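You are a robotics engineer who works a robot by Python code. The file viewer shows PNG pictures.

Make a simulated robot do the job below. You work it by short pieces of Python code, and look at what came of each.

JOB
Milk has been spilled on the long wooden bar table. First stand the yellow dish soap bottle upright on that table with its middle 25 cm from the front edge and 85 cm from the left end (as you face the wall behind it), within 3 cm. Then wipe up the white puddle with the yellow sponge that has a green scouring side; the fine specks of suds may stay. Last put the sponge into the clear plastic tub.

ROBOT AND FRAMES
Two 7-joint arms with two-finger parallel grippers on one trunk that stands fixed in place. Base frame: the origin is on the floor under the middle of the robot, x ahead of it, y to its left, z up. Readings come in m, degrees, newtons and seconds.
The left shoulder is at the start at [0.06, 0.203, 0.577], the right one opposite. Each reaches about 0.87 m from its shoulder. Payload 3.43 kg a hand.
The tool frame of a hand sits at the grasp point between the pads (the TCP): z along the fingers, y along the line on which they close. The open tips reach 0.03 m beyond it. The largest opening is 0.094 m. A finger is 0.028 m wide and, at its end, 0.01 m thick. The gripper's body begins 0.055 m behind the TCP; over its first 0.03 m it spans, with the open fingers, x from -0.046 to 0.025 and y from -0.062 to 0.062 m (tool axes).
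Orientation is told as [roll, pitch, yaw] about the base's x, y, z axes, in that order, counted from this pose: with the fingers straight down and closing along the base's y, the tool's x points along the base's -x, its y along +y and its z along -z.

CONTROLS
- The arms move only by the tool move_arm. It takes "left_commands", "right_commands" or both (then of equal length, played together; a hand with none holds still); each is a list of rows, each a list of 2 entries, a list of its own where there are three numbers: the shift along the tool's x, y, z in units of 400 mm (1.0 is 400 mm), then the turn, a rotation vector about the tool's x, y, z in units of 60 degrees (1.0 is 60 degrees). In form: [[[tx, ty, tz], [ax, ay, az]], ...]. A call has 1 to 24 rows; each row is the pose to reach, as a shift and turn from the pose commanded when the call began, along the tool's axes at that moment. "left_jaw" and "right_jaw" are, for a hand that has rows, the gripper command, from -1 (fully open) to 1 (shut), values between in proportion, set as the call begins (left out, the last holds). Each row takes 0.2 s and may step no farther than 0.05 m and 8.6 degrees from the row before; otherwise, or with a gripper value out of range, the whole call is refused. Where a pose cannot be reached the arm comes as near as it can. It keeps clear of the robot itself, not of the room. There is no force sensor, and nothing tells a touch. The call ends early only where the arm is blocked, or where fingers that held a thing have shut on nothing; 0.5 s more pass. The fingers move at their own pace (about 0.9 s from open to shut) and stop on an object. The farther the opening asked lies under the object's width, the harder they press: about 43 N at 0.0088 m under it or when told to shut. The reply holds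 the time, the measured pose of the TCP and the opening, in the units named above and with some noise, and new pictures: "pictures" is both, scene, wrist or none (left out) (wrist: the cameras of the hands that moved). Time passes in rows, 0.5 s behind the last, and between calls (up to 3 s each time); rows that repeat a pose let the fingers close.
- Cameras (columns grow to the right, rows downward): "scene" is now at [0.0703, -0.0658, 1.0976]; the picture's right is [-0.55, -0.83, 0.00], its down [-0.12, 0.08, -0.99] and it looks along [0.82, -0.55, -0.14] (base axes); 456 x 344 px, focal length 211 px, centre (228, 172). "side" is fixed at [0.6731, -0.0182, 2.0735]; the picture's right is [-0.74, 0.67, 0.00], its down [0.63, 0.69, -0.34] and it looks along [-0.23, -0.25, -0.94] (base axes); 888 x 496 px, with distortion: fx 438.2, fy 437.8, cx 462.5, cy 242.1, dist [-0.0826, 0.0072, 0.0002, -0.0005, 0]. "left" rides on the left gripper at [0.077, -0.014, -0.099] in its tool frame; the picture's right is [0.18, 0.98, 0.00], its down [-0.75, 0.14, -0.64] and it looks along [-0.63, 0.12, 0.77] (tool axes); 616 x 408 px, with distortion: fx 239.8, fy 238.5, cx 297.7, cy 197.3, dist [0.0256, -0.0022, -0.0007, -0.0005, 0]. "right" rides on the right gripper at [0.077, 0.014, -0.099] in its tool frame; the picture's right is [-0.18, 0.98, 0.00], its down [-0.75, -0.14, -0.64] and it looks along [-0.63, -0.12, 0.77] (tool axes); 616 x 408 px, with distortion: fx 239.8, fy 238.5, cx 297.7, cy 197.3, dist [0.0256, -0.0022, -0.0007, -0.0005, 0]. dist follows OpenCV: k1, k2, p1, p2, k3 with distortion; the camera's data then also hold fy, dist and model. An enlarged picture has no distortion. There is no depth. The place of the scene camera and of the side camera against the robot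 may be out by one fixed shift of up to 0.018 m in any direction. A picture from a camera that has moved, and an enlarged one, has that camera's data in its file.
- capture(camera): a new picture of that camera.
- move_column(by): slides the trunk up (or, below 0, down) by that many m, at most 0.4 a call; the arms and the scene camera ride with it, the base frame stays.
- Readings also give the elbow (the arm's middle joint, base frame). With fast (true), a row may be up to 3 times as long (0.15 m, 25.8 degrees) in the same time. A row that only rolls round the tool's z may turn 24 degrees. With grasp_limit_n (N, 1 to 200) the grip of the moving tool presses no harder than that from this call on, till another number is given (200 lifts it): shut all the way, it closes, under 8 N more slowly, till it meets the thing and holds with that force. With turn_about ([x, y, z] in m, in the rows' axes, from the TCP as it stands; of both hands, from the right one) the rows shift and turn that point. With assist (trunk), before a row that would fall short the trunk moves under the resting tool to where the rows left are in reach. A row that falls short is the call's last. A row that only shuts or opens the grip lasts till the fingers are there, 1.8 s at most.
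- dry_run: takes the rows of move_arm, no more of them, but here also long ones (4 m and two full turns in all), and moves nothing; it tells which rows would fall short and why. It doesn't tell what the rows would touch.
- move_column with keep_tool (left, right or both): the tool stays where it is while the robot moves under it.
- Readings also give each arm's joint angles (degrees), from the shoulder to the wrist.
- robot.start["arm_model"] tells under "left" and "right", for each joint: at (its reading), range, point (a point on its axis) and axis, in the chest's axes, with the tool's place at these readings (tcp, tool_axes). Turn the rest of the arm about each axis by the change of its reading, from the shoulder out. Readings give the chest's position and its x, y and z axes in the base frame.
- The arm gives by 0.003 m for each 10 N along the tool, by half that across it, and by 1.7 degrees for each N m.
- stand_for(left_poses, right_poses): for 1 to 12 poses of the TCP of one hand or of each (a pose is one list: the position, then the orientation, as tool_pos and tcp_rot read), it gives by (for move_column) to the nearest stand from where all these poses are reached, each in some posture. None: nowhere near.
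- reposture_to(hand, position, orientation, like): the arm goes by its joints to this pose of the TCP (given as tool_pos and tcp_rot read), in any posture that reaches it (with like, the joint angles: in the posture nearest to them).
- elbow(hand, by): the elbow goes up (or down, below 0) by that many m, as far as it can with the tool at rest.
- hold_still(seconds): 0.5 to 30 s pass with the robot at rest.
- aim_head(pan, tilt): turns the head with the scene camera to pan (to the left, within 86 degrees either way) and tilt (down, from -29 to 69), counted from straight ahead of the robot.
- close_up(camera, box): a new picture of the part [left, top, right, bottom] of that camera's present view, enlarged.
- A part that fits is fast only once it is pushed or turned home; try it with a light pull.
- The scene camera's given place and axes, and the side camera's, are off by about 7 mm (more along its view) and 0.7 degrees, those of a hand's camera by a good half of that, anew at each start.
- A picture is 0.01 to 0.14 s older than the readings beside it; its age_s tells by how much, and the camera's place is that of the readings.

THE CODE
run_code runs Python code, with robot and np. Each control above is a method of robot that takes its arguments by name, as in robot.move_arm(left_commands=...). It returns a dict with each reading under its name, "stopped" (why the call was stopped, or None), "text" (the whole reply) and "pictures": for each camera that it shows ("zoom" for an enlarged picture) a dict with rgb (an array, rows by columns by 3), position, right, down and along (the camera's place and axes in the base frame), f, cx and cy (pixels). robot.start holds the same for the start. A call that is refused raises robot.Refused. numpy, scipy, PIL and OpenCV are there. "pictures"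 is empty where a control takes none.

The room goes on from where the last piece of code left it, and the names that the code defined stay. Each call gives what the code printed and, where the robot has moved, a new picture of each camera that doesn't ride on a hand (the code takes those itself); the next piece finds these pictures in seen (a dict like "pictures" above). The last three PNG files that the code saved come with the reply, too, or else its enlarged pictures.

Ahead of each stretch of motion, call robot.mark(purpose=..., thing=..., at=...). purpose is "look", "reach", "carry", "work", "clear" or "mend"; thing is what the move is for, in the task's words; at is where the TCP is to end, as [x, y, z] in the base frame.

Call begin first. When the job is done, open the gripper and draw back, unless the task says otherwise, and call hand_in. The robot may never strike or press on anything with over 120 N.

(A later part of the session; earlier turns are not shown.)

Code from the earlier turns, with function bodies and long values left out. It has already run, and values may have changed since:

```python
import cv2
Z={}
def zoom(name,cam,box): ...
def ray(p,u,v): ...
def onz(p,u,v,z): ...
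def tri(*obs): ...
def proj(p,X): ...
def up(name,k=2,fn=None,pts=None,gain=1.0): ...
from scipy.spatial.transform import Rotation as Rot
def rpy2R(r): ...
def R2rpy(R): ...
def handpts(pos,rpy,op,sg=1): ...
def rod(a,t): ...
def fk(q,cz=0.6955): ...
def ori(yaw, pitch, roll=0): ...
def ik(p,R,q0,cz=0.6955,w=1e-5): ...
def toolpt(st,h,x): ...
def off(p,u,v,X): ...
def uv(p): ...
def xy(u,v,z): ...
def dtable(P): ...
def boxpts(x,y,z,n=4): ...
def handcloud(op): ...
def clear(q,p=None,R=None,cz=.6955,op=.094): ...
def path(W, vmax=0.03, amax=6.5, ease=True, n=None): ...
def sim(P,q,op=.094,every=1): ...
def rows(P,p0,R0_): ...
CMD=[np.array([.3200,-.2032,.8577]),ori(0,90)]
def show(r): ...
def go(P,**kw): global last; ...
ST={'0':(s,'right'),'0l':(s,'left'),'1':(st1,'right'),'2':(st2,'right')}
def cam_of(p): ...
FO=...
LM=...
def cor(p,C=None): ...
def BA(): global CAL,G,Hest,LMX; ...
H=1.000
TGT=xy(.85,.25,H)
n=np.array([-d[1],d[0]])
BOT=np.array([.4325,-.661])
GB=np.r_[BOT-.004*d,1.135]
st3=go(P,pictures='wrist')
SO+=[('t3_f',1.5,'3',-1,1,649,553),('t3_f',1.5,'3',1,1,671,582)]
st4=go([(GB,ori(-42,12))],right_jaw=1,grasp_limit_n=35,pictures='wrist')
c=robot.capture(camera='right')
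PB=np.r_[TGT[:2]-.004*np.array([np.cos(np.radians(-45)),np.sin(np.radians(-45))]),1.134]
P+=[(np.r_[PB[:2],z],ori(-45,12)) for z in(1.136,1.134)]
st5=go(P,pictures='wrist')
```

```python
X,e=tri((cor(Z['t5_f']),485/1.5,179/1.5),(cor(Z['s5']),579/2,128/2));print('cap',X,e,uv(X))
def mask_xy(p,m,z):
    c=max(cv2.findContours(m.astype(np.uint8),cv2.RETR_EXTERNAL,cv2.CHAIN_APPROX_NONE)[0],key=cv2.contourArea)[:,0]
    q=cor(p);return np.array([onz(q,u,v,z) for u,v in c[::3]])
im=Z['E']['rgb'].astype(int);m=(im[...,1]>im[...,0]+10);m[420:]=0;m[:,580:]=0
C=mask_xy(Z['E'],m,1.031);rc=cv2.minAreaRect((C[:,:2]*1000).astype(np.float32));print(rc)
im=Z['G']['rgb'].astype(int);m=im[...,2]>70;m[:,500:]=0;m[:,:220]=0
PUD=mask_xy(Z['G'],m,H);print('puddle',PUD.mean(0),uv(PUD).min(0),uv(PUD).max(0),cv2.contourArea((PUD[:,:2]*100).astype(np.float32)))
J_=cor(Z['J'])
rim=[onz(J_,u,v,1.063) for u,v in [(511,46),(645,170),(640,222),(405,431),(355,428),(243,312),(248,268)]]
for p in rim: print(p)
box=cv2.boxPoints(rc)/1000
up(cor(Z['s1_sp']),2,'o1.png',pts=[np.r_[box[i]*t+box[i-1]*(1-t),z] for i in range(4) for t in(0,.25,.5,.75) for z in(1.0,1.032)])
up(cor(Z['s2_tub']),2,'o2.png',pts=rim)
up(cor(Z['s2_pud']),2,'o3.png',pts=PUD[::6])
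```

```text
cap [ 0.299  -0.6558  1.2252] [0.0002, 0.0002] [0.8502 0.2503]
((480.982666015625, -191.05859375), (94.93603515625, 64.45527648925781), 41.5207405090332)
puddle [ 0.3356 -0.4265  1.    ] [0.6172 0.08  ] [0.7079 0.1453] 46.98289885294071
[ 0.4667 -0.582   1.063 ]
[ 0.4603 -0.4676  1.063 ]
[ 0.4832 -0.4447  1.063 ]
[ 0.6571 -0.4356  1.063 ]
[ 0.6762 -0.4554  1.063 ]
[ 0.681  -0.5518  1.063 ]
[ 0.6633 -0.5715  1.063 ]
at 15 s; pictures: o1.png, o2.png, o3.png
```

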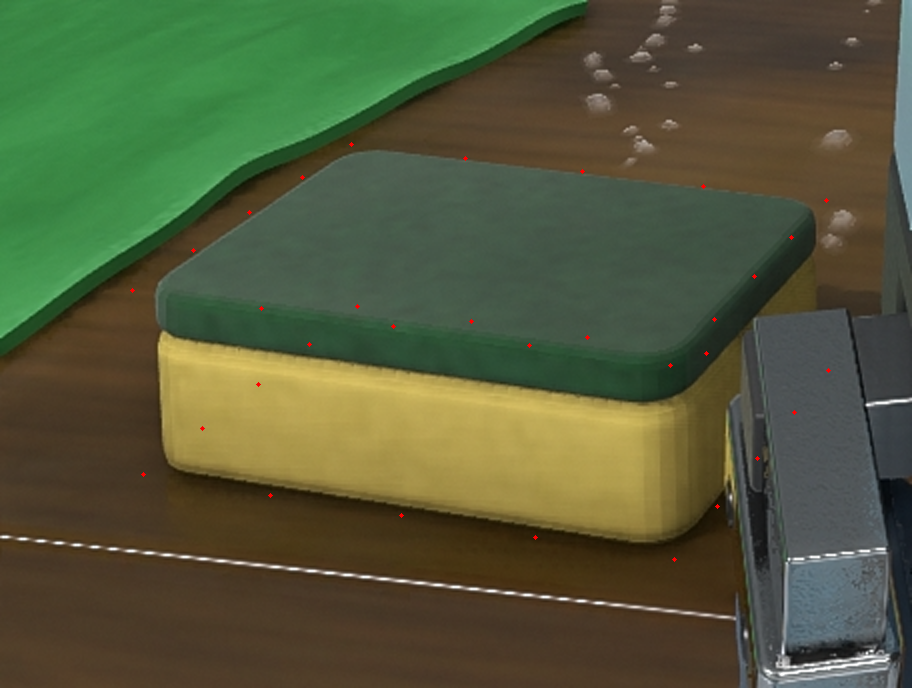

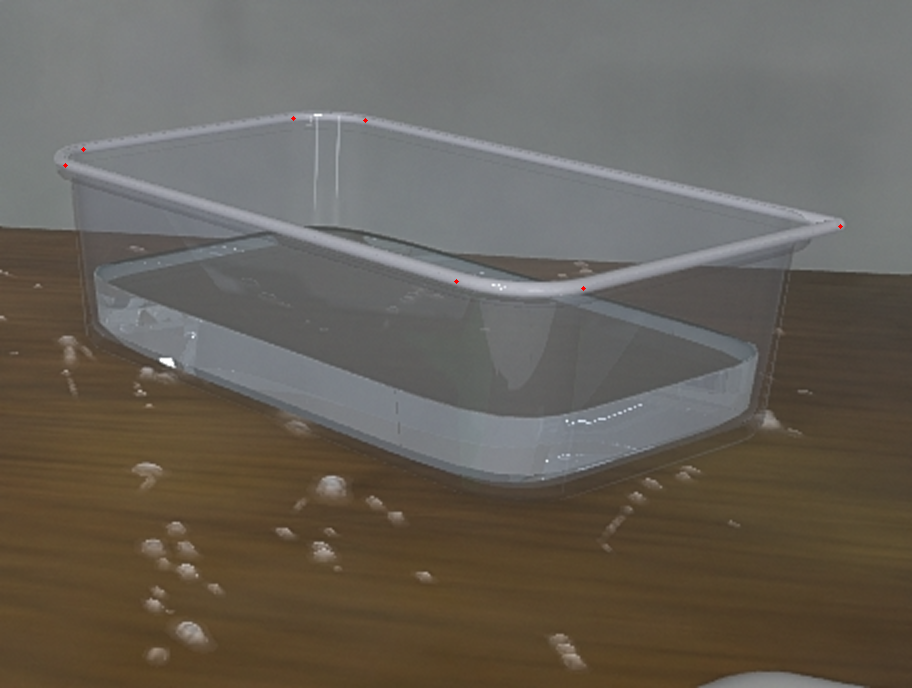

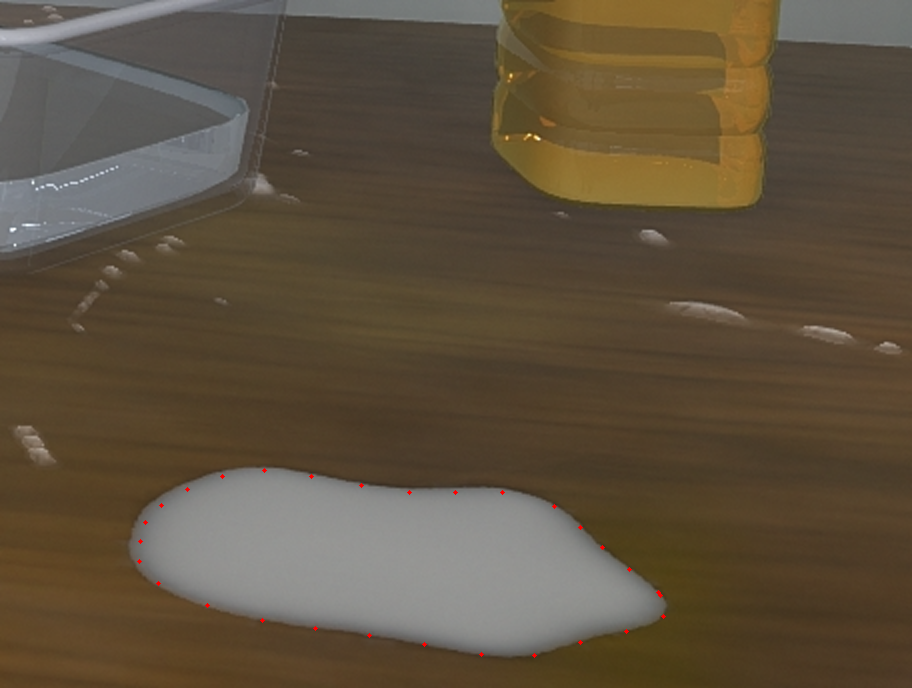

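```python
SP=np.array([.481,-.191]);SPY=41.5
TC=np.array([.5705,-.5082]);ta=np.radians(3);TU=np.array([np.cos(ta),np.sin(ta)]);TV=np.array([-TU[1],TU[0]])
def dtub(P):
    P=np.atleast_2d(P);a=np.abs((P[:,:2]-TC)@TU);b=np.abs((P[:,:2]-TC)@TV);z=P[:,2]
    def sd(hx,hy,r=.024):
        qx=a-hx+r;qy=b-hy+r;return np.hypot(np.maximum(qx,0),np.maximum(qy,0))+np.minimum(np.maximum(qx,qy),0)-r
    rimd=np.hypot(sd(.1075,.0675),z-1.062)-.004
    k=np.clip((1.062-z)/.062,0,1)*.007
    return np.minimum(rimd,np.hypot(sd(.104-k,.064-k),np.maximum(z-1.062,0))-.001)
def handcloud(op):
    h=op/2;an=np.linspace(0,2*np.pi,16,endpoint=False)
    return dict(f=np.r_[boxpts((-.014,.014),(h,h+.015),(-.055,.005),5),boxpts((-.014,.014),(-h-.015,-h),(-.055,.005),5),boxpts((-.014,.014),(h,h+.011),(.005,.03)),boxpts((-.014,.014),(-h-.011,-h),(.005,.03))],
      b=np.r_[boxpts((-.024,.024),(-.052,.052),(-.106,-.055),8),boxpts((-.05,-.02),(-.018,.018),(-.095,-.055)),np.array([[.037*np.cos(a),.037*np.sin(a),z] for a in an for z in np.linspace(-.2,-.105,8)])],
      c=np.r_[boxpts((.066,.104),(-.002,.033),(-.127,-.089),5),boxpts((.03,.08),(0,.028),(-.14,-.105),5)])
def clear(q,p=None,R=None,cz=.694,op=.094):
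    p_,R_,J=fk(q,cz)
    if p is None:p,R=p_,R_
    t=np.linspace(0,1,30)[:,None]
    d=dict(upper=dtable(J[1]+t*(J[3]-J[1])).min()-.055,fore=min(dtable(J[3]+t*(J[4]-J[3])).min(),dtable(J[4]+t*(J[5]-J[4])).min())-.042,wrist=dtable(J[5]).min()-.055)
    for k,c in handcloud(op).items(): d[k]=dtable(p+c@R.T).min()
    d['tub']=dtub(p+np.vstack(list(handcloud(op).values()))@R.T).min()
    return {k:round(float(v),3) for k,v in d.items()}
def grasp_pose(th,tipz=.007,back=0.):
    t=np.radians(th);z=H+tipz+.03*np.sin(t)+.014*np.cos(t)
    g=np.array([[x,0,zz] for x in np.linspace(-.014,.014,15) for zz in np.linspace(-.03,.03,31)])@ori(0,th).T
    fw=g[g[:,2]+z<H+.031][:,0].mean()
    dd=np.array([np.cos(np.radians(SPY)),np.sin(np.radians(SPY))])
    return np.r_[SP-dd*(fw+back),z],ori(SPY,th)
Rz=lambda a:Rot.from_euler('z',a,degrees=True).as_matrix()
SPC=boxpts((-.0465,.0465),(-.0315,.0315),(0,.031),6)
HC=np.vstack(list(handcloud(.076).values()))
import itertools
for th in (50,55,60):
    pg,Rg=grasp_pose(th,back=.005);St=(SPC@Rz(SPY).T+np.r_[SP,H]-pg)@Rg
    q,e=ik(pg,Rg,np.array([15,10,40,59,-12,89,-25.]),.694);print('grasp',th,pg,q.round(0),clear(q))
    for pt in (35,40,45):
      for yw in (0,-12,-25):
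        R=ori(yw,pt);best=None;A=HC@R.T;B=St@R.T
        for z in np.arange(1.04,1.10,.004):
            for x in np.arange(.50,.55,.004):
                for y in np.arange(-.488,-.515,-.004):
                    p=np.array([x,y,z])
                    if (p+B)[:,2].min()<1.004: continue
                    ins=np.abs(((p+B)[:,:2]-TC)@TU).max()<.095 and np.abs(((p+B)[:,:2]-TC)@TV).max()<.056
                    if ins and dtub(p+A).min()>.008:
                        sc=np.hypot(x-.06,y+.2)
                        if best is None or sc<best[0]: best=(sc,p)
            if best: break
        if best:
            p=best[1];q,e=ik(p,R,np.array([30,10,20,50,-25,70,0.]),.694);print('  ',pt,yw,p,'low',(p+B)[:,2].min().round(3),'ctr',(p+B).mean(0).round(3),q.round(0),round(e,4),clear(q,op=.076))
```

```text
grasp 50 [ 0.4696 -0.2011  1.039 ] [ 19.   2.  38.  65.  -3.  83. -29.] {'upper': 0.074, 'fore': 0.073, 'wrist': 0.141, 'f': 0.007, 'b': 0.066, 'c': 0.04, 'tub': 0.156}
   35 0 [ 0.512 -0.512  1.064] low 1.018 ctr [ 0.533 -0.512  1.045] [ 41.   9.  26.  42.  -0.  72. -29.] 0.0 {'upper': 0.018, 'fore': 0.007, 'wrist': 0.127, 'f': 0.035, 'b': 0.076, 'c': 0.03, 'tub': 0.008}
   35 -12 [ 0.524 -0.508  1.076] low 1.03 ctr [ 0.544 -0.512  1.057] [ 32.   9.  24.  43. -16.  69. -12.] 0.0 {'upper': 0.023, 'fore': 0.015, 'wrist': 0.139, 'f': 0.047, 'b': 0.088, 'c': 0.042, 'tub': 0.008}
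   35 -25 [ 0.516 -0.504  1.08 ] low 1.034 ctr [ 0.535 -0.513  1.061] [ 26.   6.  22.  49. -32.  66.   6.] 0.0 {'upper': 0.043, 'fore': 0.036, 'wrist': 0.143, 'f': 0.051, 'b': 0.092, 'c': 0.046, 'tub': 0.008}
   40 0 [ 0.508 -0.512  1.064] low 1.02 ctr [ 0.527 -0.512  1.044] [ 36.  15.  28.  30. -10.  83. -26.] 0.0 {'upper': -0.008, 'fore': -0.018, 'wrist': 0.141, 'f': 0.034, 'b': 0.081, 'c': 0.042, 'tub': 0.008}
   40 -12 [ 0.548 -0.508  1.072] low 1.028 ctr [ 0.567 -0.512  1.052] [ 18.  25.  21.  13. -28.  87. -14.] 0.0021 {'upper': -0.037, 'fore': -0.046, 'wrist': 0.147, 'f': 0.041, 'b': 0.087, 'c': 0.047, 'tub': 0.007}
   40 -25 [ 0.544 -0.504  1.076] low 1.032 ctr [ 0.561 -0.512  1.056] [ 14.  19.  17.  26. -37.  80.   2.] 0.0 {'upper': -0.01, 'fore': -0.017, 'wrist': 0.153, 'f': 0.046, 'b': 0.093, 'c': 0.054, 'tub': 0.008}
   45 0 [ 0.508 -0.512  1.064] low 1.022 ctr [ 0.525 -0.512  1.042] [ 26.  23.  28.  13. -21.  96. -26.] 0.0056 {'upper': -0.037, 'fore': -0.046, 'wrist': 0.148, 'f': 0.03, 'b': 0.082, 'c': 0.048, 'tub': 0.007}
   45 -12 [ 0.544 -0.508  1.072] low 1.03 ctr [ 0.561 -0.512  1.05 ] [ 18.  25.  23.  13. -31.  90. -14.] 0.0126 {'upper': -0.036, 'fore': -0.045, 'wrist': 0.149, 'f': 0.034, 'b': 0.084, 'c': 0.048, 'tub': 0.002}
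   45 -25 [ 0.52  -0.508  1.076] low 1.034 ctr [ 0.536 -0.515  1.054] [ 12.  24.  15.  13. -37.  92.  -3.] 0.0016 {'upper': -0.025, 'fore': -0.031, 'wrist': 0.164, 'f': 0.044, 'b': 0.097, 'c': 0.064, 'tub': 0.009}
grasp 55 [ 0.4703 -0.2005  1.0396] [ 15.   7.  40.  59. -10.  90. -25.] {'upper': 0.056, 'fore': 0.058, 'wrist': 0.153, 'f': 0.007, 'b': 0.071, 'c': 0.053, 'tub': 0.161}
   35 0 [ 0.512 -0.512  1.064] low 1.016 ctr [ 0.534 -0.512  1.046] [ 41.   9.  26.  42.  -0.  72. -29.] 0.0 {'upper': 0.018, 'fore': 0.007, 'wrist': 0.127, 'f': 0.035, 'b': 0.076, 'c': 0.03, 'tub': 0.008}
   35 -12 [ 0.524 -0.508  1.076] low 1.028 ctr [ 0.545 -0.513  1.058] [ 32.   9.  24.  43. -16.  69. -12.] 0.0 {'upper': 0.023, 'fore': 0.015, 'wrist': 0.139, 'f': 0.047, 'b': 0.088, 'c': 0.042, 'tub': 0.008}
   35 -25 [ 0.516 -0.504  1.08 ] low 1.032 ctr [ 0.536 -0.513  1.062] [ 26.   6.  22.  49. -32.  66.   6.] 0.0 {'upper': 0.043, 'fore': 0.036, 'wrist': 0.143, 'f': 0.051, 'b': 0.092, 'c': 0.046, 'tub': 0.008}
   40 0 [ 0.508 -0.512  1.064] low 1.017 ctr [ 0.528 -0.512  1.044] [ 36.  15.  28.  30. -10.  83. -26.] 0.0 {'upper': -0.008, 'fore': -0.018, 'wrist': 0.141, 'f': 0.034, 'b': 0.081, 'c': 0.042, 'tub': 0.008}
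   40 -12 [ 0.548 -0.508  1.072] low 1.025 ctr [ 0.568 -0.512  1.052] [ 18.  25.  21.  13. -28.  87. -14.] 0.0021 {'upper': -0.037, 'fore': -0.046, 'wrist': 0.147, 'f': 0.041, 'b': 0.087, 'c': 0.047, 'tub': 0.007}
   40 -25 [ 0.544 -0.504  1.076] low 1.029 ctr [ 0.562 -0.512  1.056] [ 14.  19.  17.  26. -37.  80.   2.] 0.0 {'upper': -0.01, 'fore': -0.017, 'wrist': 0.153, 'f': 0.046, 'b': 0.093, 'c': 0.054, 'tub': 0.008}
   45 0 [ 0.508 -0.512  1.064] low 1.019 ctr [ 0.526 -0.512  1.043] [ 26.  23.  28.  13. -21.  96. -26.] 0.0056 {'upper': -0.037, 'fore': -0.046, 'wrist': 0.148, 'f': 0.03, 'b': 0.082, 'c': 0.048, 'tub': 0.007}
   45 -12 [ 0.544 -0.508  1.072] low 1.027 ctr [ 0.562 -0.512  1.051] [ 18.  25.  23.  13. -31.  90. -14.] 0.0126 {'upper': -0.036, 'fore': -0.045, 'wrist': 0.149, 'f': 0.034, 'b': 0.084, 'c': 0.048, 'tub': 0.002}
   45 -25 [ 0.528 -0.504  1.08 ] low 1.035 ctr [ 0.545 -0.512  1.059] [ 11.  25.  16.  13. -39.  91.  -2.] 0.0056 {'upper': -0.024, 'fore': -0.032, 'wrist': 0.164, 'f': 0.046, 'b': 0.098, 'c': 0.064, 'tub': 0.006}
grasp 60 [ 0.4711 -0.1998  1.04  ] [ 10.  11.  41.  53. -17.  98. -22.] {'upper': 0.041, 'fore': 0.045, 'wrist': 0.163, 'f': 0.007, 'b': 0.076, 'c': 0.065, 'tub': 0.167}
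   35 0 [ 0.512 -0.512  1.064] low 1.014 ctr [ 0.534 -0.512  1.047] [ 41.   9.  26.  42.  -0.  72. -29.] 0.0 {'upper': 0.018, 'fore': 0.007, 'wrist': 0.127, 'f': 0.035, 'b': 0.076, 'c': 0.03, 'tub': 0.008}
   35 -12 [ 0.524 -0.508  1.076] low 1.026 ctr [ 0.546 -0.513  1.059] [ 32.   9.  24.  43. -16.  69. -12.] 0.0 {'upper': 0.023, 'fore': 0.015, 'wrist': 0.139, 'f': 0.047, 'b': 0.088, 'c': 0.042, 'tub': 0.008}
   35 -25 [ 0.516 -0.504  1.08 ] low 1.03 ctr [ 0.536 -0.513  1.063] [ 26.   6.  22.  49. -32.  66.   6.] 0.0 {'upper': 0.043, 'fore': 0.036, 'wrist': 0.143, 'f': 0.051, 'b': 0.092, 'c': 0.046, 'tub': 0.008}
   40 0 [ 0.508 -0.512  1.064] low 1.015 ctr [ 0.529 -0.512  1.046] [ 36.  15.  28.  30. -10.  83. -26.] 0.0 {'upper': -0.008, 'fore': -0.018, 'wrist': 0.141, 'f': 0.034, 'b': 0.081, 'c': 0.042, 'tub': 0.008}
   40 -12 [ 0.548 -0.508  1.072] low 1.023 ctr [ 0.568 -0.512  1.054] [ 18.  25.  21.  13. -28.  87. -14.] 0.0021 {'upper': -0.037, 'fore': -0.046, 'wrist': 0.147, 'f': 0.041, 'b': 0.087, 'c': 0.047, 'tub': 0.007}
   40 -25 [ 0.544 -0.504  1.076] low 1.027 ctr [ 0.563 -0.513  1.058] [ 14.  19.  17.  26. -37.  80.   2.] 0.0 {'upper': -0.01, 'fore': -0.017, 'wrist': 0.153, 'f': 0.046, 'b': 0.093, 'c': 0.054, 'tub': 0.008}
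   45 0 [ 0.508 -0.512  1.064] low 1.017 ctr [ 0.527 -0.512  1.044] [ 26.  23.  28.  13. -21.  96. -26.] 0.0056 {'upper': -0.037, 'fore': -0.046, 'wrist': 0.148, 'f': 0.03, 'b': 0.082, 'c': 0.048, 'tub': 0.007}
   45 -12 [ 0.544 -0.508  1.072] low 1.025 ctr [ 0.563 -0.512  1.052] [ 18.  25.  23.  13. -31.  90. -14.] 0.0126 {'upper': -0.036, 'fore': -0.045, 'wrist': 0.149, 'f': 0.034, 'b': 0.084, 'c': 0.048, 'tub': 0.002}
   45 -25 [ 0.528 -0.504  1.08 ] low 1.033 ctr [ 0.545 -0.512  1.06 ] [ 11.  25.  16.  13. -39.  91.  -2.] 0.0056 {'upper': -0.024, 'fore': -0.032, 'wrist': 0.164, 'f': 0.046, 'b': 0.098, 'c': 0.064, 'tub': 0.006}
at 15 s; pictures: none, as the robot has not moved
```

```python
d45=np.array([np.cos(np.radians(-45)),np.sin(np.radians(-45))])
RB=np.r_[PB[:2]-.095*d45,1.146]
robot.mark(purpose='clear',thing='yellow dish soap bottle',at=RB.tolist())
r=go([(CMD[0],CMD[1])],right_jaw=-1)
assert r['right_opening']>.085
st6=go(path([[*CMD[0],-45,12,0],[*RB,-45,17,0]],vmax=.03))
pg,Rg=grasp_pose(50,tipz=.007,back=.003);print(pg)
P=path([[*RB,-45,17,0],[.245,-.48,1.15,-27,27,0],[.345,-.32,1.135,12,42,0],[pg[0]-.022,pg[1]-.021,1.098,39,50,0],[pg[0]-.003,pg[1]-.003,1.068,SPY,50,0],[*pg,SPY,50,0]],vmax=.032)
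print(len(P));q=sim(P,np.array(st6['right_joint angles']))
```

```text
{'stopped': None, 'time': 15.9, 'right_tool_pos': [0.2965, -0.6517, 1.1333], 'right_tcp_rot': [0.3, -78.1, -45.1], 'right_opening': 0.0935, 'right_joint angles': [7.5, -21.5, -19.8, 71.1, -32.2, 38.5, 3.7], 'right_elbow': [-0.0356, -0.3177, 1.0059], 'chest position': [-0.0002, -0.0004, 0.6942]}
 err mm [ 0.4  1.  -0.7] deg [-0.03 -0.11  0.19] {'upper': 0.171, 'fore': 0.098, 'wrist': 0.123, 'f': 0.113, 'b': 0.119, 'c': 0.05, 'tub': 0.134}
{'stopped': None, 'time': 17.6, 'right_tool_pos': [0.2312, -0.5853, 1.1471], 'right_tcp_rot': [-0.3, -73.0, -44.6], 'right_opening': 0.0935, 'right_joint angles': [14.1, -31.3, -7.5, 75.0, -35.0, 52.4, 5.9], 'right_elbow': [-0.0881, -0.2811, 0.9996], 'chest position': [-0.0003, -0.0003, 0.6942]}
 err mm [2.3 0.2 1.1] deg [-0.06  0.06  0.11] {'upper': 0.221, 'fore': 0.154, 'wrist': 0.158, 'f': 0.125, 'b': 0.14, 'c': 0.074, 'tub': 0.183}
[ 0.4711 -0.1997  1.039 ]
19
0 [ 0.229 -0.575  1.147] [ 13. -32.  -7.  76. -34.  54.   5.] 0.0 {'upper': 0.223, 'fore': 0.157, 'wrist': 0.16, 'f': 0.123, 'b': 0.139, 'c': 0.074, 'tub': 0.184}
1 [ 0.231 -0.554  1.148] [ 12. -32.  -5.  75. -33.  58.   4.] 0.0 {'upper': 0.224, 'fore': 0.166, 'wrist': 0.17, 'f': 0.123, 'b': 0.143, 'c': 0.079, 'tub': 0.183}
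2 [ 0.236 -0.523  1.149] [ 11. -33.  -2.  73. -30.  64.   2.] 0.0 {'upper': 0.223, 'fore': 0.177, 'wrist': 0.185, 'f': 0.123, 'b': 0.147, 'c': 0.087, 'tub': 0.181}
3 [ 0.242 -0.492  1.15 ] [  9. -32.   1.  72. -28.  70.   0.] 0.0 {'upper': 0.22, 'fore': 0.185, 'wrist': 0.197, 'f': 0.123, 'b': 0.151, 'c': 0.097, 'tub': 0.179}
4 [ 0.25  -0.463  1.15 ] [  7. -31.   3.  70. -26.  75.  -1.] 0.0 {'upper': 0.215, 'fore': 0.189, 'wrist': 0.207, 'f': 0.122, 'b': 0.154, 'c': 0.107, 'tub': 0.18}
5 [ 0.261 -0.437  1.149] [  5. -29.   4.  68. -23.  79.  -3.] 0.0 {'upper': 0.208, 'fore': 0.188, 'wrist': 0.213, 'f': 0.12, 'b': 0.155, 'c': 0.114, 'tub': 0.181}
6 [ 0.275 -0.412  1.147] [  3. -27.   6.  67. -21.  82.  -4.] 0.0 {'upper': 0.198, 'fore': 0.183, 'wrist': 0.216, 'f': 0.117, 'b': 0.156, 'c': 0.118, 'tub': 0.177}
7 [ 0.291 -0.388  1.145] [  1. -25.   7.  65. -19.  85.  -6.] 0.0 {'upper': 0.186, 'fore': 0.176, 'wrist': 0.218, 'f': 0.114, 'b': 0.156, 'c': 0.12, 'tub': 0.159}
8 [ 0.309 -0.365  1.142] [ -1. -22.   8.  63. -17.  87.  -8.] 0.0 {'upper': 0.172, 'fore': 0.167, 'wrist': 0.219, 'f': 0.111, 'b': 0.155, 'c': 0.121, 'tub': 0.141}
9 [ 0.327 -0.342  1.138] [ -3. -18.   9.  61. -15.  89. -10.] 0.0 {'upper': 0.156, 'fore': 0.155, 'wrist': 0.219, 'f': 0.107, 'b': 0.154, 'c': 0.12, 'tub': 0.13}
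10 [ 0.346 -0.318  1.135] [ -4. -14.   9.  59. -13.  91. -12.] 0.0 {'upper': 0.14, 'fore': 0.141, 'wrist': 0.218, 'f': 0.103, 'b': 0.152, 'c': 0.119, 'tub': 0.126}
11 [ 0.366 -0.297  1.13 ] [ -6. -10.  10.  56. -11.  93. -15.] 0.0 {'upper': 0.123, 'fore': 0.127, 'wrist': 0.218, 'f': 0.098, 'b': 0.15, 'c': 0.118, 'tub': 0.128}
12 [ 0.387 -0.276  1.125] [ -7.  -5.  11.  53.  -9.  95. -18.] 0.0 {'upper': 0.106, 'fore': 0.111, 'wrist': 0.217, 'f': 0.092, 'b': 0.147, 'c': 0.116, 'tub': 0.133}
13 [ 0.41  -0.256  1.118] [ -8.  -0.  12.  49.  -7.  97. -21.] 0.0 {'upper': 0.088, 'fore': 0.095, 'wrist': 0.214, 'f': 0.085, 'b': 0.141, 'c': 0.113, 'tub': 0.142}
14 [ 0.433 -0.236  1.108] [ -8.   4.  12.  46.  -6.  98. -24.] 0.0 {'upper': 0.073, 'fore': 0.08, 'wrist': 0.208, 'f': 0.075, 'b': 0.133, 'c': 0.107, 'tub': 0.153}
15 [ 0.453 -0.217  1.094] [ -8.   7.  13.  47.  -5.  96. -26.] 0.0 {'upper': 0.065, 'fore': 0.071, 'wrist': 0.195, 'f': 0.061, 'b': 0.119, 'c': 0.094, 'tub': 0.162}
16 [ 0.468 -0.203  1.07 ] [ -7.   6.  13.  55.  -3.  90. -28.] 0.0 {'upper': 0.068, 'fore': 0.071, 'wrist': 0.171, 'f': 0.037, 'b': 0.095, 'c': 0.07, 'tub': 0.164}
17 [ 0.471 -0.2    1.049] [ -6.   3.  12.  62.  -2.  85. -29.] 0.0 {'upper': 0.075, 'fore': 0.075, 'wrist': 0.15, 'f': 0.016, 'b': 0.075, 'c': 0.049, 'tub': 0.159}
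18 [ 0.471 -0.2    1.039] [ -6.   2.  11.  65.  -1.  83. -30.] 0.0 {'upper': 0.078, 'fore': 0.076, 'wrist': 0.14, 'f': 0.006, 'b': 0.064, 'c': 0.039, 'tub': 0.156}
at 18 s; pictures: scene, side
```

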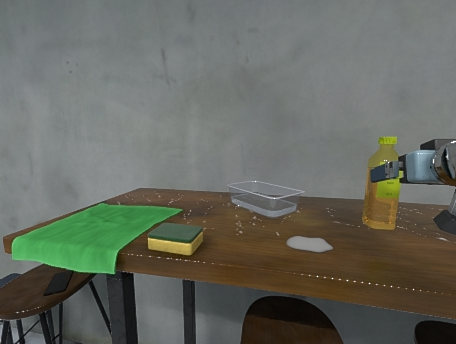

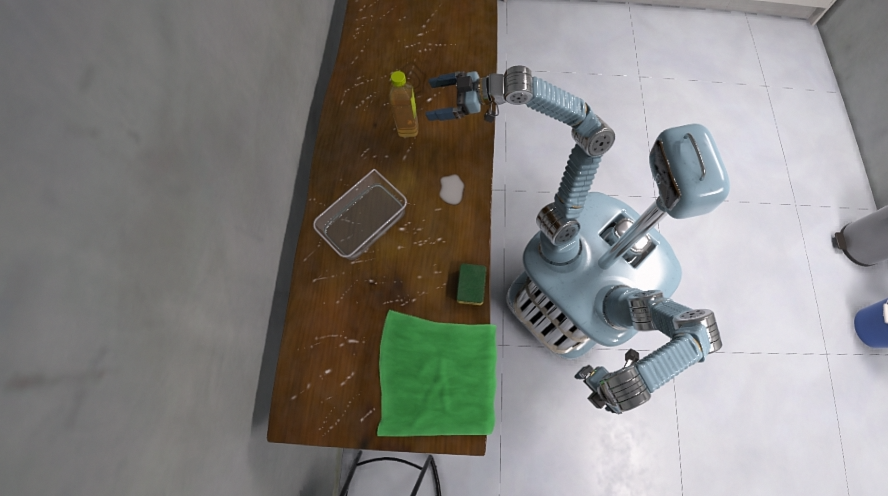

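```python
P=P[:16]+[(np.r_[pg[:2]-[.005,.005],1.074],ori(41,50)),(np.r_[pg[:2]-[.001,.001],1.057],Rg),(np.r_[pg[:2],1.045],Rg),(pg,Rg)]
robot.mark(purpose='reach',thing='yellow sponge with a green scouring side',at=pg.tolist())
st7=go(P,pictures='wrist');Z['r7']=st7['pictures']['right']
spts=[np.r_[box[i]*t+box[i-1]*(1-t),z] for i in range(4) for t in(0,.25,.5,.75) for z in(1.0,1.031)]
up(cor(Z['r7']),1.5,'r7.png',pts=spts,gain=1.2)
zoom('s7','scene',[130,190,240,272]);up('s7',2);zoom('t7','side',[425,235,525,320]);up('t7',1,gain=1.2)
```

```text
{'stopped': None, 'time': 22.8, 'right_tool_pos': [0.4717, -0.2002, 1.038], 'right_tcp_rot': [0.2, -39.9, 41.1], 'right_opening': 0.0935, 'right_joint angles': [-4.3, 1.9, 13.0, 64.9, -1.2, 83.1, -29.4], 'right_elbow': [0.1066, -0.3095, 1.0198], 'chest position': [0.0003, -0.0, 0.6942]}
 err mm [ 0.6 -0.5 -1. ] deg [ 0.05  0.18 -0.27] {'upper': 0.079, 'fore': 0.077, 'wrist': 0.143, 'f': 0.006, 'b': 0.065, 'c': 0.04, 'tub': 0.156}
at 23 s; pictures: scene, side, r7.png, s7.png, t7.png
```

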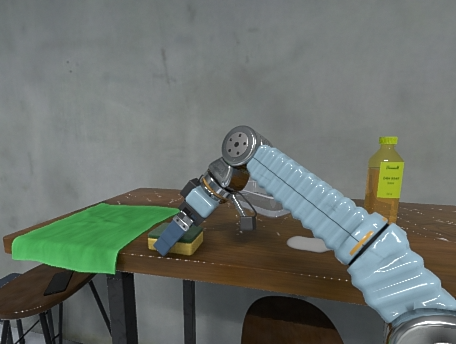

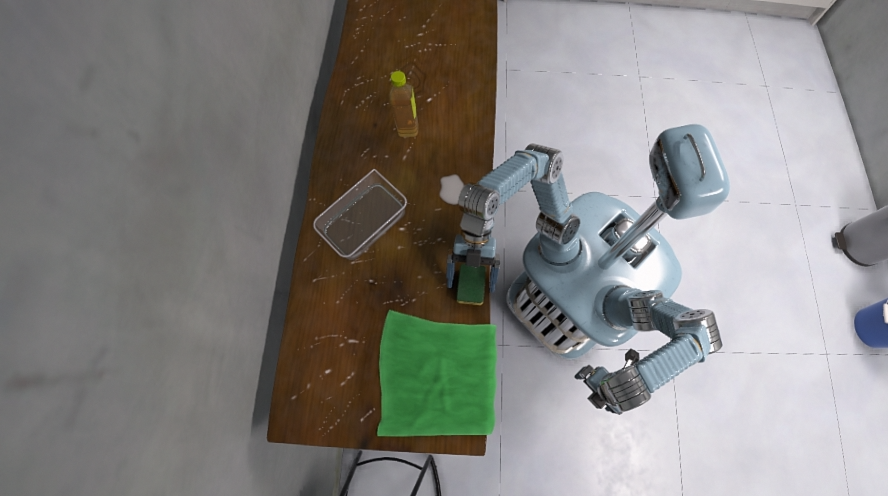

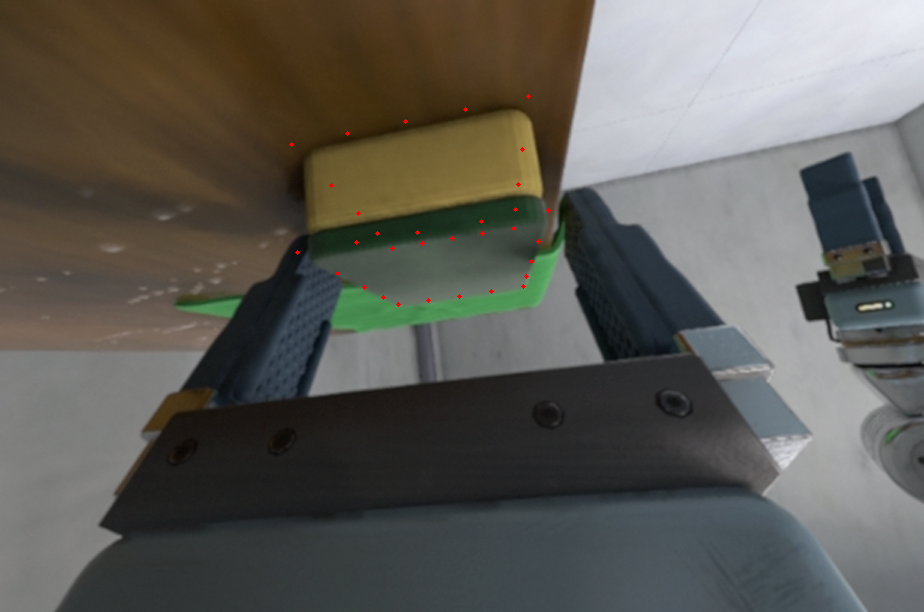

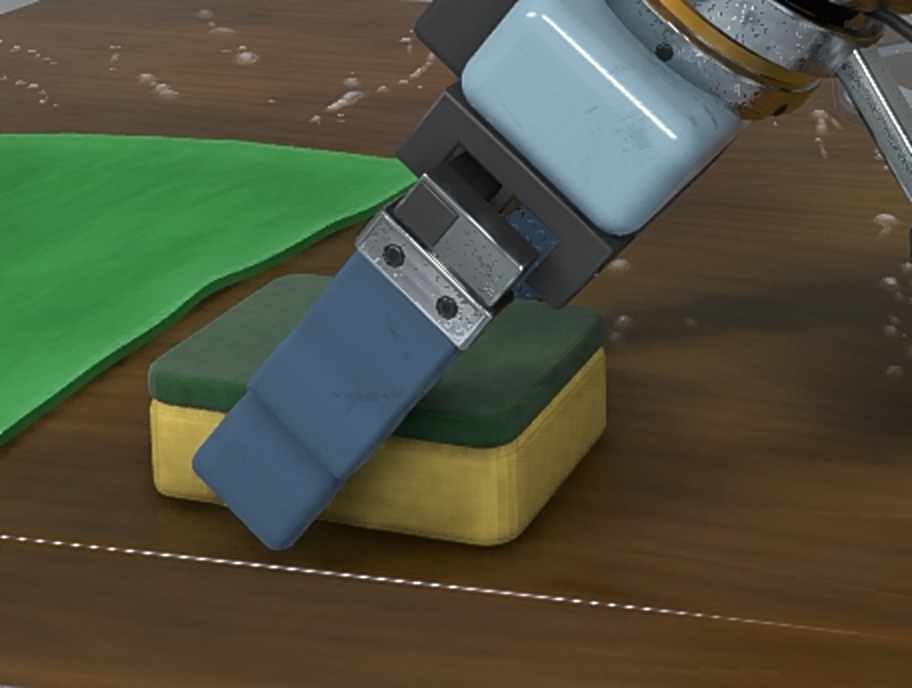

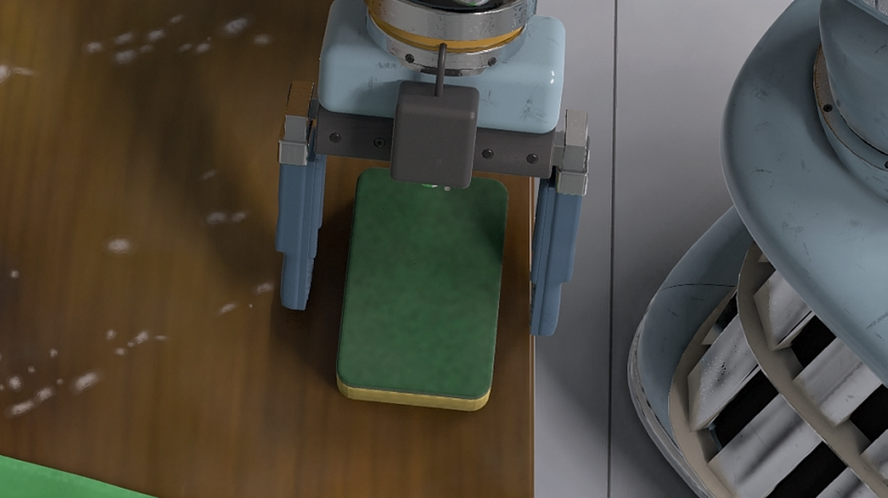

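```python
st8=go([(CMD[0],CMD[1])],right_jaw=1,grasp_limit_n=20,pictures='wrist');Z['r8']=st8['pictures']['right']
up(cor(Z['r8']),1.5,'r8.png',gain=1.2)
zoom('s8','scene',[130,190,240,272]);up('s8',2);zoom('t8','side',[425,235,525,320]);up('t8',1,gain=1.2)
```

```text
{'stopped': None, 'time': 27.5, 'right_tool_pos': [0.4711, -0.2004, 1.0415], 'right_tcp_rot': [0.2, -40.2, 41.4], 'right_opening': 0.0314, 'right_joint angles': [-4.2, 2.1, 13.0, 64.3, -0.7, 83.4, -29.9], 'right_elbow': [0.1096, -0.3082, 1.0202], 'chest position': [0.0001, -0.0, 0.6942]}
 err mm [-0.  -0.7  2.5] deg [ 0.25 -0.05  0.03] {'upper': 0.078, 'fore': 0.077, 'wrist': 0.144, 'f': 0.009, 'b': 0.068, 'c': 0.042, 'tub': 0.156}
at 27 s; pictures: scene, side, r8.png, s8.png, t8.png
```

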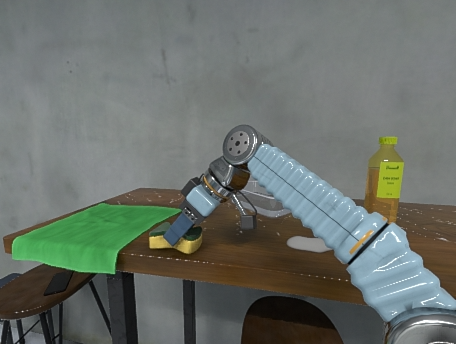

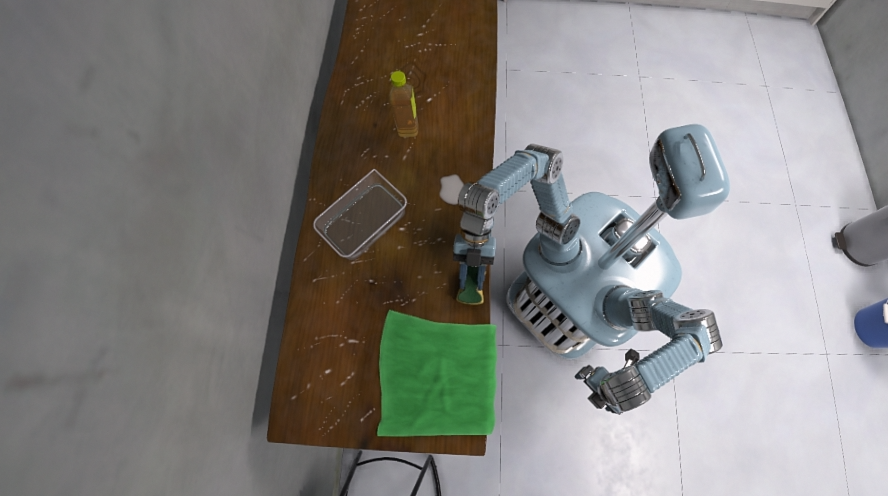

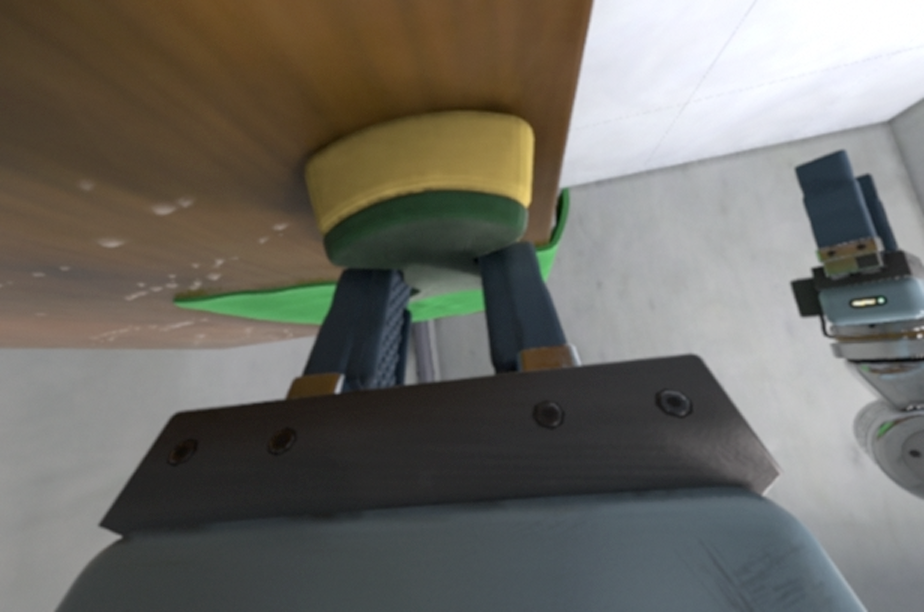

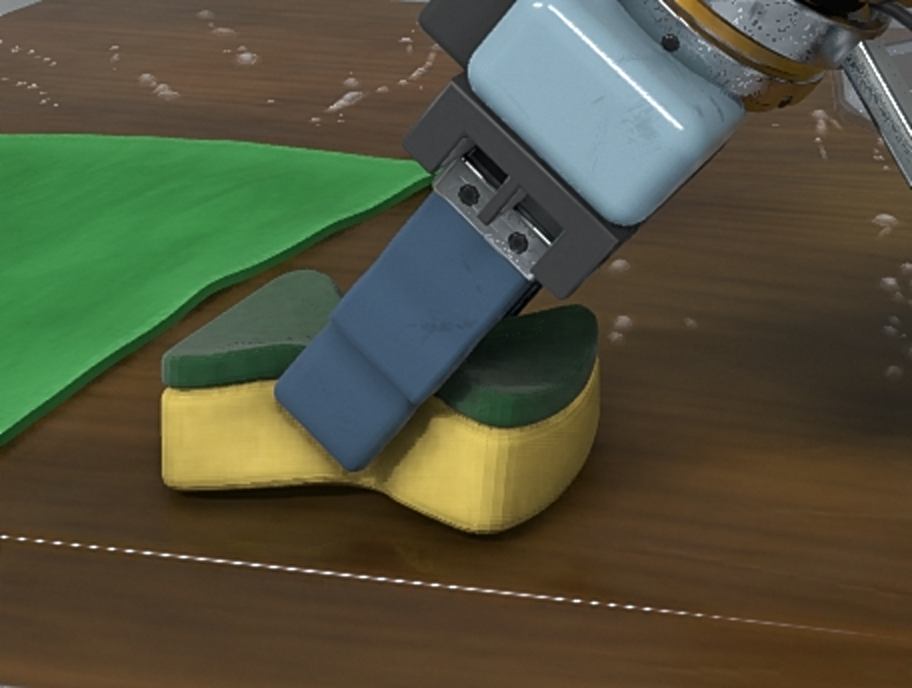

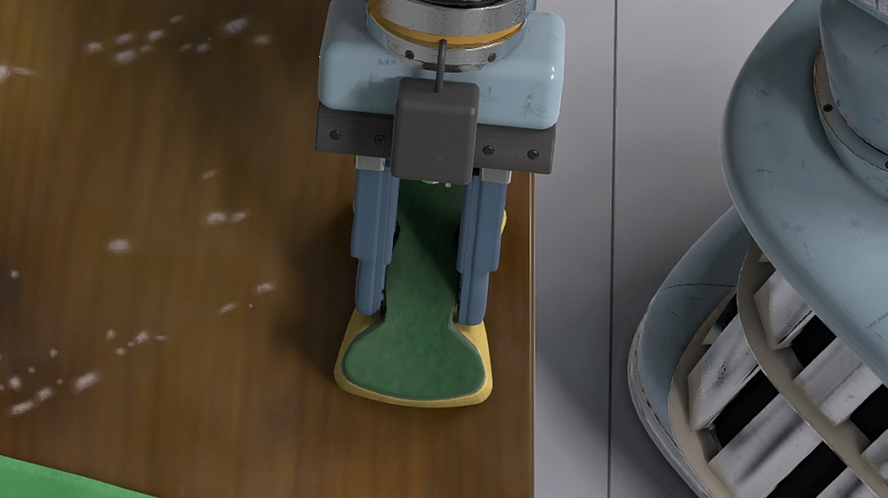

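```python
st9=go([(CMD[0],CMD[1])],right_jaw=1-2*.048/.094,pictures='wrist');Z['r9']=st9['pictures']['right']
up(cor(Z['r9']),1.5,'r9.png',gain=1.2)
zoom('s9','scene',[130,190,240,272]);up('s9',2);zoom('t9','side',[425,235,525,320]);up('t9',1,gain=1.2)
```

```text
{'stopped': None, 'time': 28.0, 'right_tool_pos': [0.4713, -0.2002, 1.0395], 'right_tcp_rot': [0.2, -39.8, 41.5], 'right_opening': 0.05, 'right_joint angles': [-4.4, 2.3, 13.1, 64.1, -1.2, 83.8, -29.7], 'right_elbow': [0.1108, -0.31, 1.0204], 'chest position': [0.0002, -0.0, 0.6941]}
 err mm [ 0.2 -0.5  0.5] deg [-0.02  0.25  0.13] {'upper': 0.077, 'fore': 0.076, 'wrist': 0.144, 'f': 0.007, 'b': 0.066, 'c': 0.041, 'tub': 0.156}
at 28 s; pictures: scene, side, r9.png, s9.png, t9.png
```

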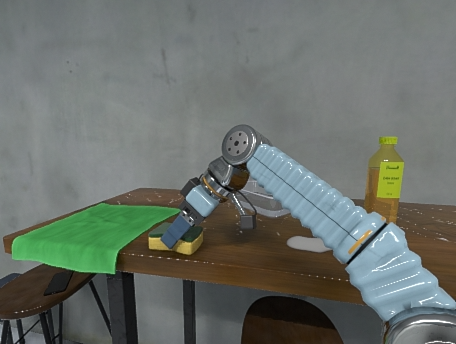

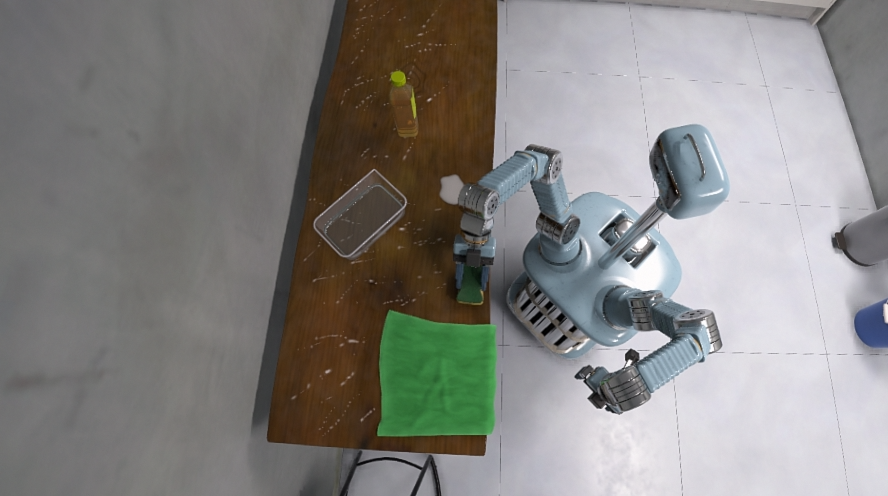

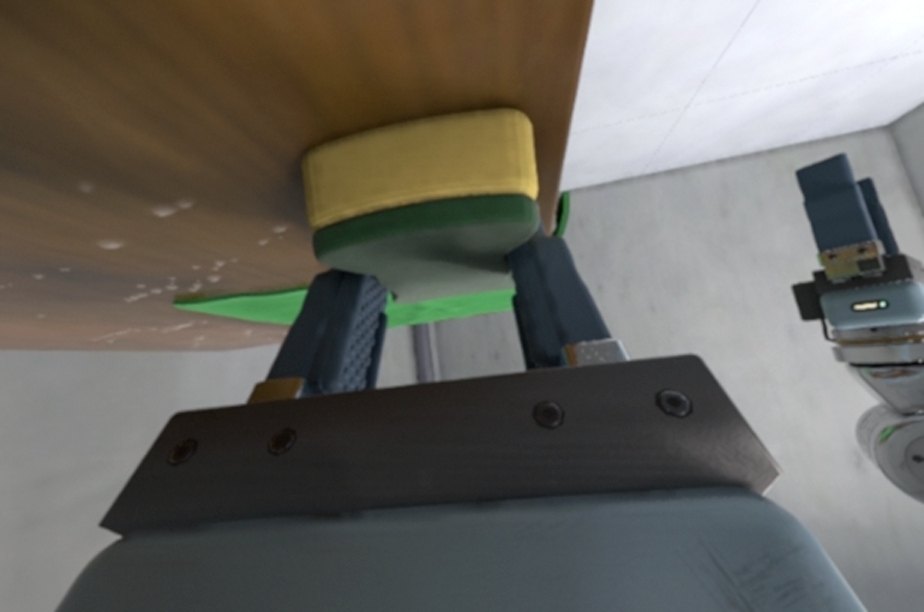

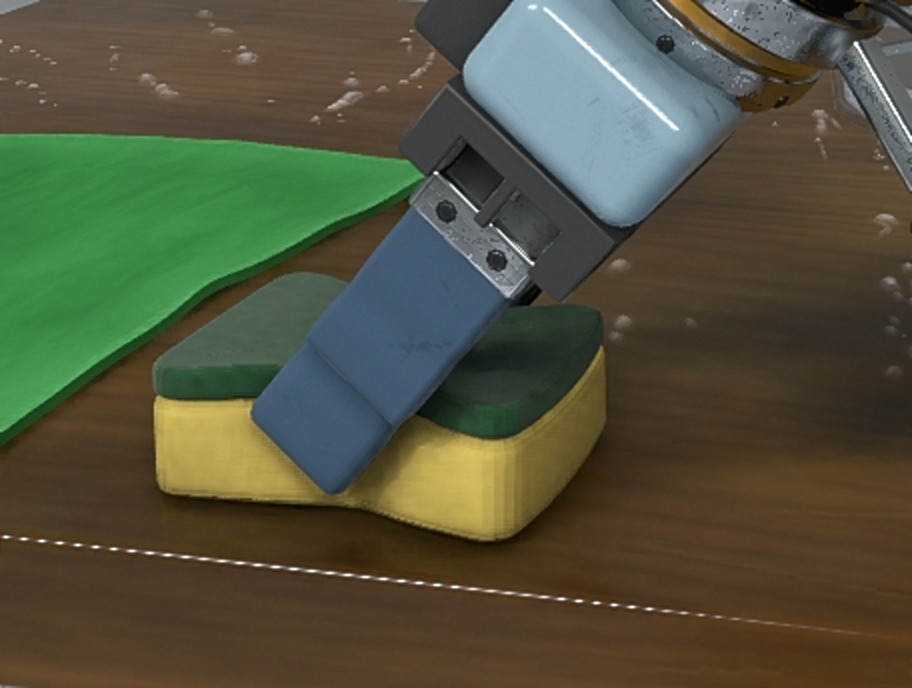

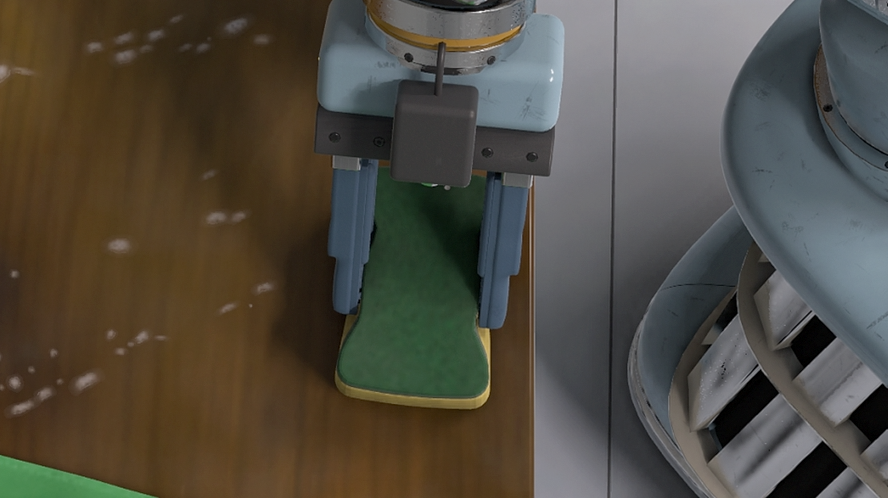

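```python
WY=-45.2;WZ=1.036
def wp(u,v,z=WZ,yaw=WY):
    p=xy(u,v,z);p[:2]-=.013*np.array([np.cos(np.radians(yaw)),np.sin(np.radians(yaw))]);return p
W0=wp(.572,.113)
P=path([[*CMD[0],SPY,50,0],[*(CMD[0][:2]+[-.003,-.008]),1.062,37,50,0],[*((CMD[0]+W0)[:2]/2),1.073,-2,50,0],[*wp(.562,.111,1.056),-42,50,0],[*wp(.569,.113,1.043),WY,50,0]],vmax=.025,amax=7.5)+[(W0,ori(WY,50))]
q=sim(P,np.array(st9['right_joint angles']),op=.05,every=3)
robot.mark(purpose='carry',thing='yellow sponge to the white puddle',at=W0.tolist())
st10=go(P,pictures='wrist');Z['r10']=st10['pictures']['right']
def look(tag):
    Z['r'+tag]=robot.capture(camera='right')['pictures']['right'];up('r'+tag,1.5,gain=1.2)
    zoom('s'+tag,'scene',[235,185,375,290]);up('s'+tag,2);zoom('t'+tag,'side',[400,140,510,245]);up('t'+tag,1.5,gain=1.2)
look('10')
```

```text
0 [ 0.47  -0.202  1.047] [ -5.   3.  13.  63.  -2.  84. -28.] 0.0 {'upper': 0.077, 'fore': 0.076, 'wrist': 0.147, 'f': 0.013, 'b': 0.072, 'c': 0.046, 'tub': 0.158}
3 [ 0.456 -0.232  1.069] [ -6.  -1.  14.  62. -13.  84. -12.] 0.0 {'upper': 0.09, 'fore': 0.092, 'wrist': 0.17, 'f': 0.036, 'b': 0.094, 'c': 0.069, 'tub': 0.153}
6 [ 0.435 -0.269  1.073] [ -6.  -5.  17.  67. -27.  84.   8.] 0.0 {'upper': 0.108, 'fore': 0.111, 'wrist': 0.174, 'f': 0.039, 'b': 0.098, 'c': 0.075, 'tub': 0.137}
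9 [ 0.417 -0.304  1.071] [ -4.  -7.  20.  70. -39.  88.  27.] 0.0 {'upper': 0.117, 'fore': 0.12, 'wrist': 0.174, 'f': 0.037, 'b': 0.096, 'c': 0.08, 'tub': 0.104}
12 [ 0.399 -0.34   1.059] [ -1.  -8.  22.  73. -50.  94.  44.] 0.0 {'upper': 0.12, 'fore': 0.121, 'wrist': 0.162, 'f': 0.025, 'b': 0.084, 'c': 0.071, 'tub': 0.093}
15 [ 0.391 -0.353  1.036] [  0. -10.  20.  80. -50.  91.  50.] 0.0 {'upper': 0.131, 'fore': 0.121, 'wrist': 0.139, 'f': 0.003, 'b': 0.061, 'c': 0.051, 'tub': 0.1}
{'stopped': None, 'time': 31.6, 'right_tool_pos': [0.3904, -0.3518, 1.0385], 'right_tcp_rot': [0.1, -40.2, -45.4], 'right_opening': 0.0498, 'right_joint angles': [-1.5, -10.0, 19.5, 78.8, -50.8, 92.6, 50.0], 'right_elbow': [0.0344, -0.3076, 1.0244], 'chest position': [0.0001, -0.0006, 0.6945]}
 err mm [-0.2  1.4  2.5] deg [-0.09 -0.2  -0.14] {'upper': 0.129, 'fore': 0.123, 'wrist': 0.145, 'f': 0.007, 'b': 0.065, 'c': 0.055, 'tub': 0.099}
at 32 s; pictures: scene, side, r10.png, s10.png, t10.png
```

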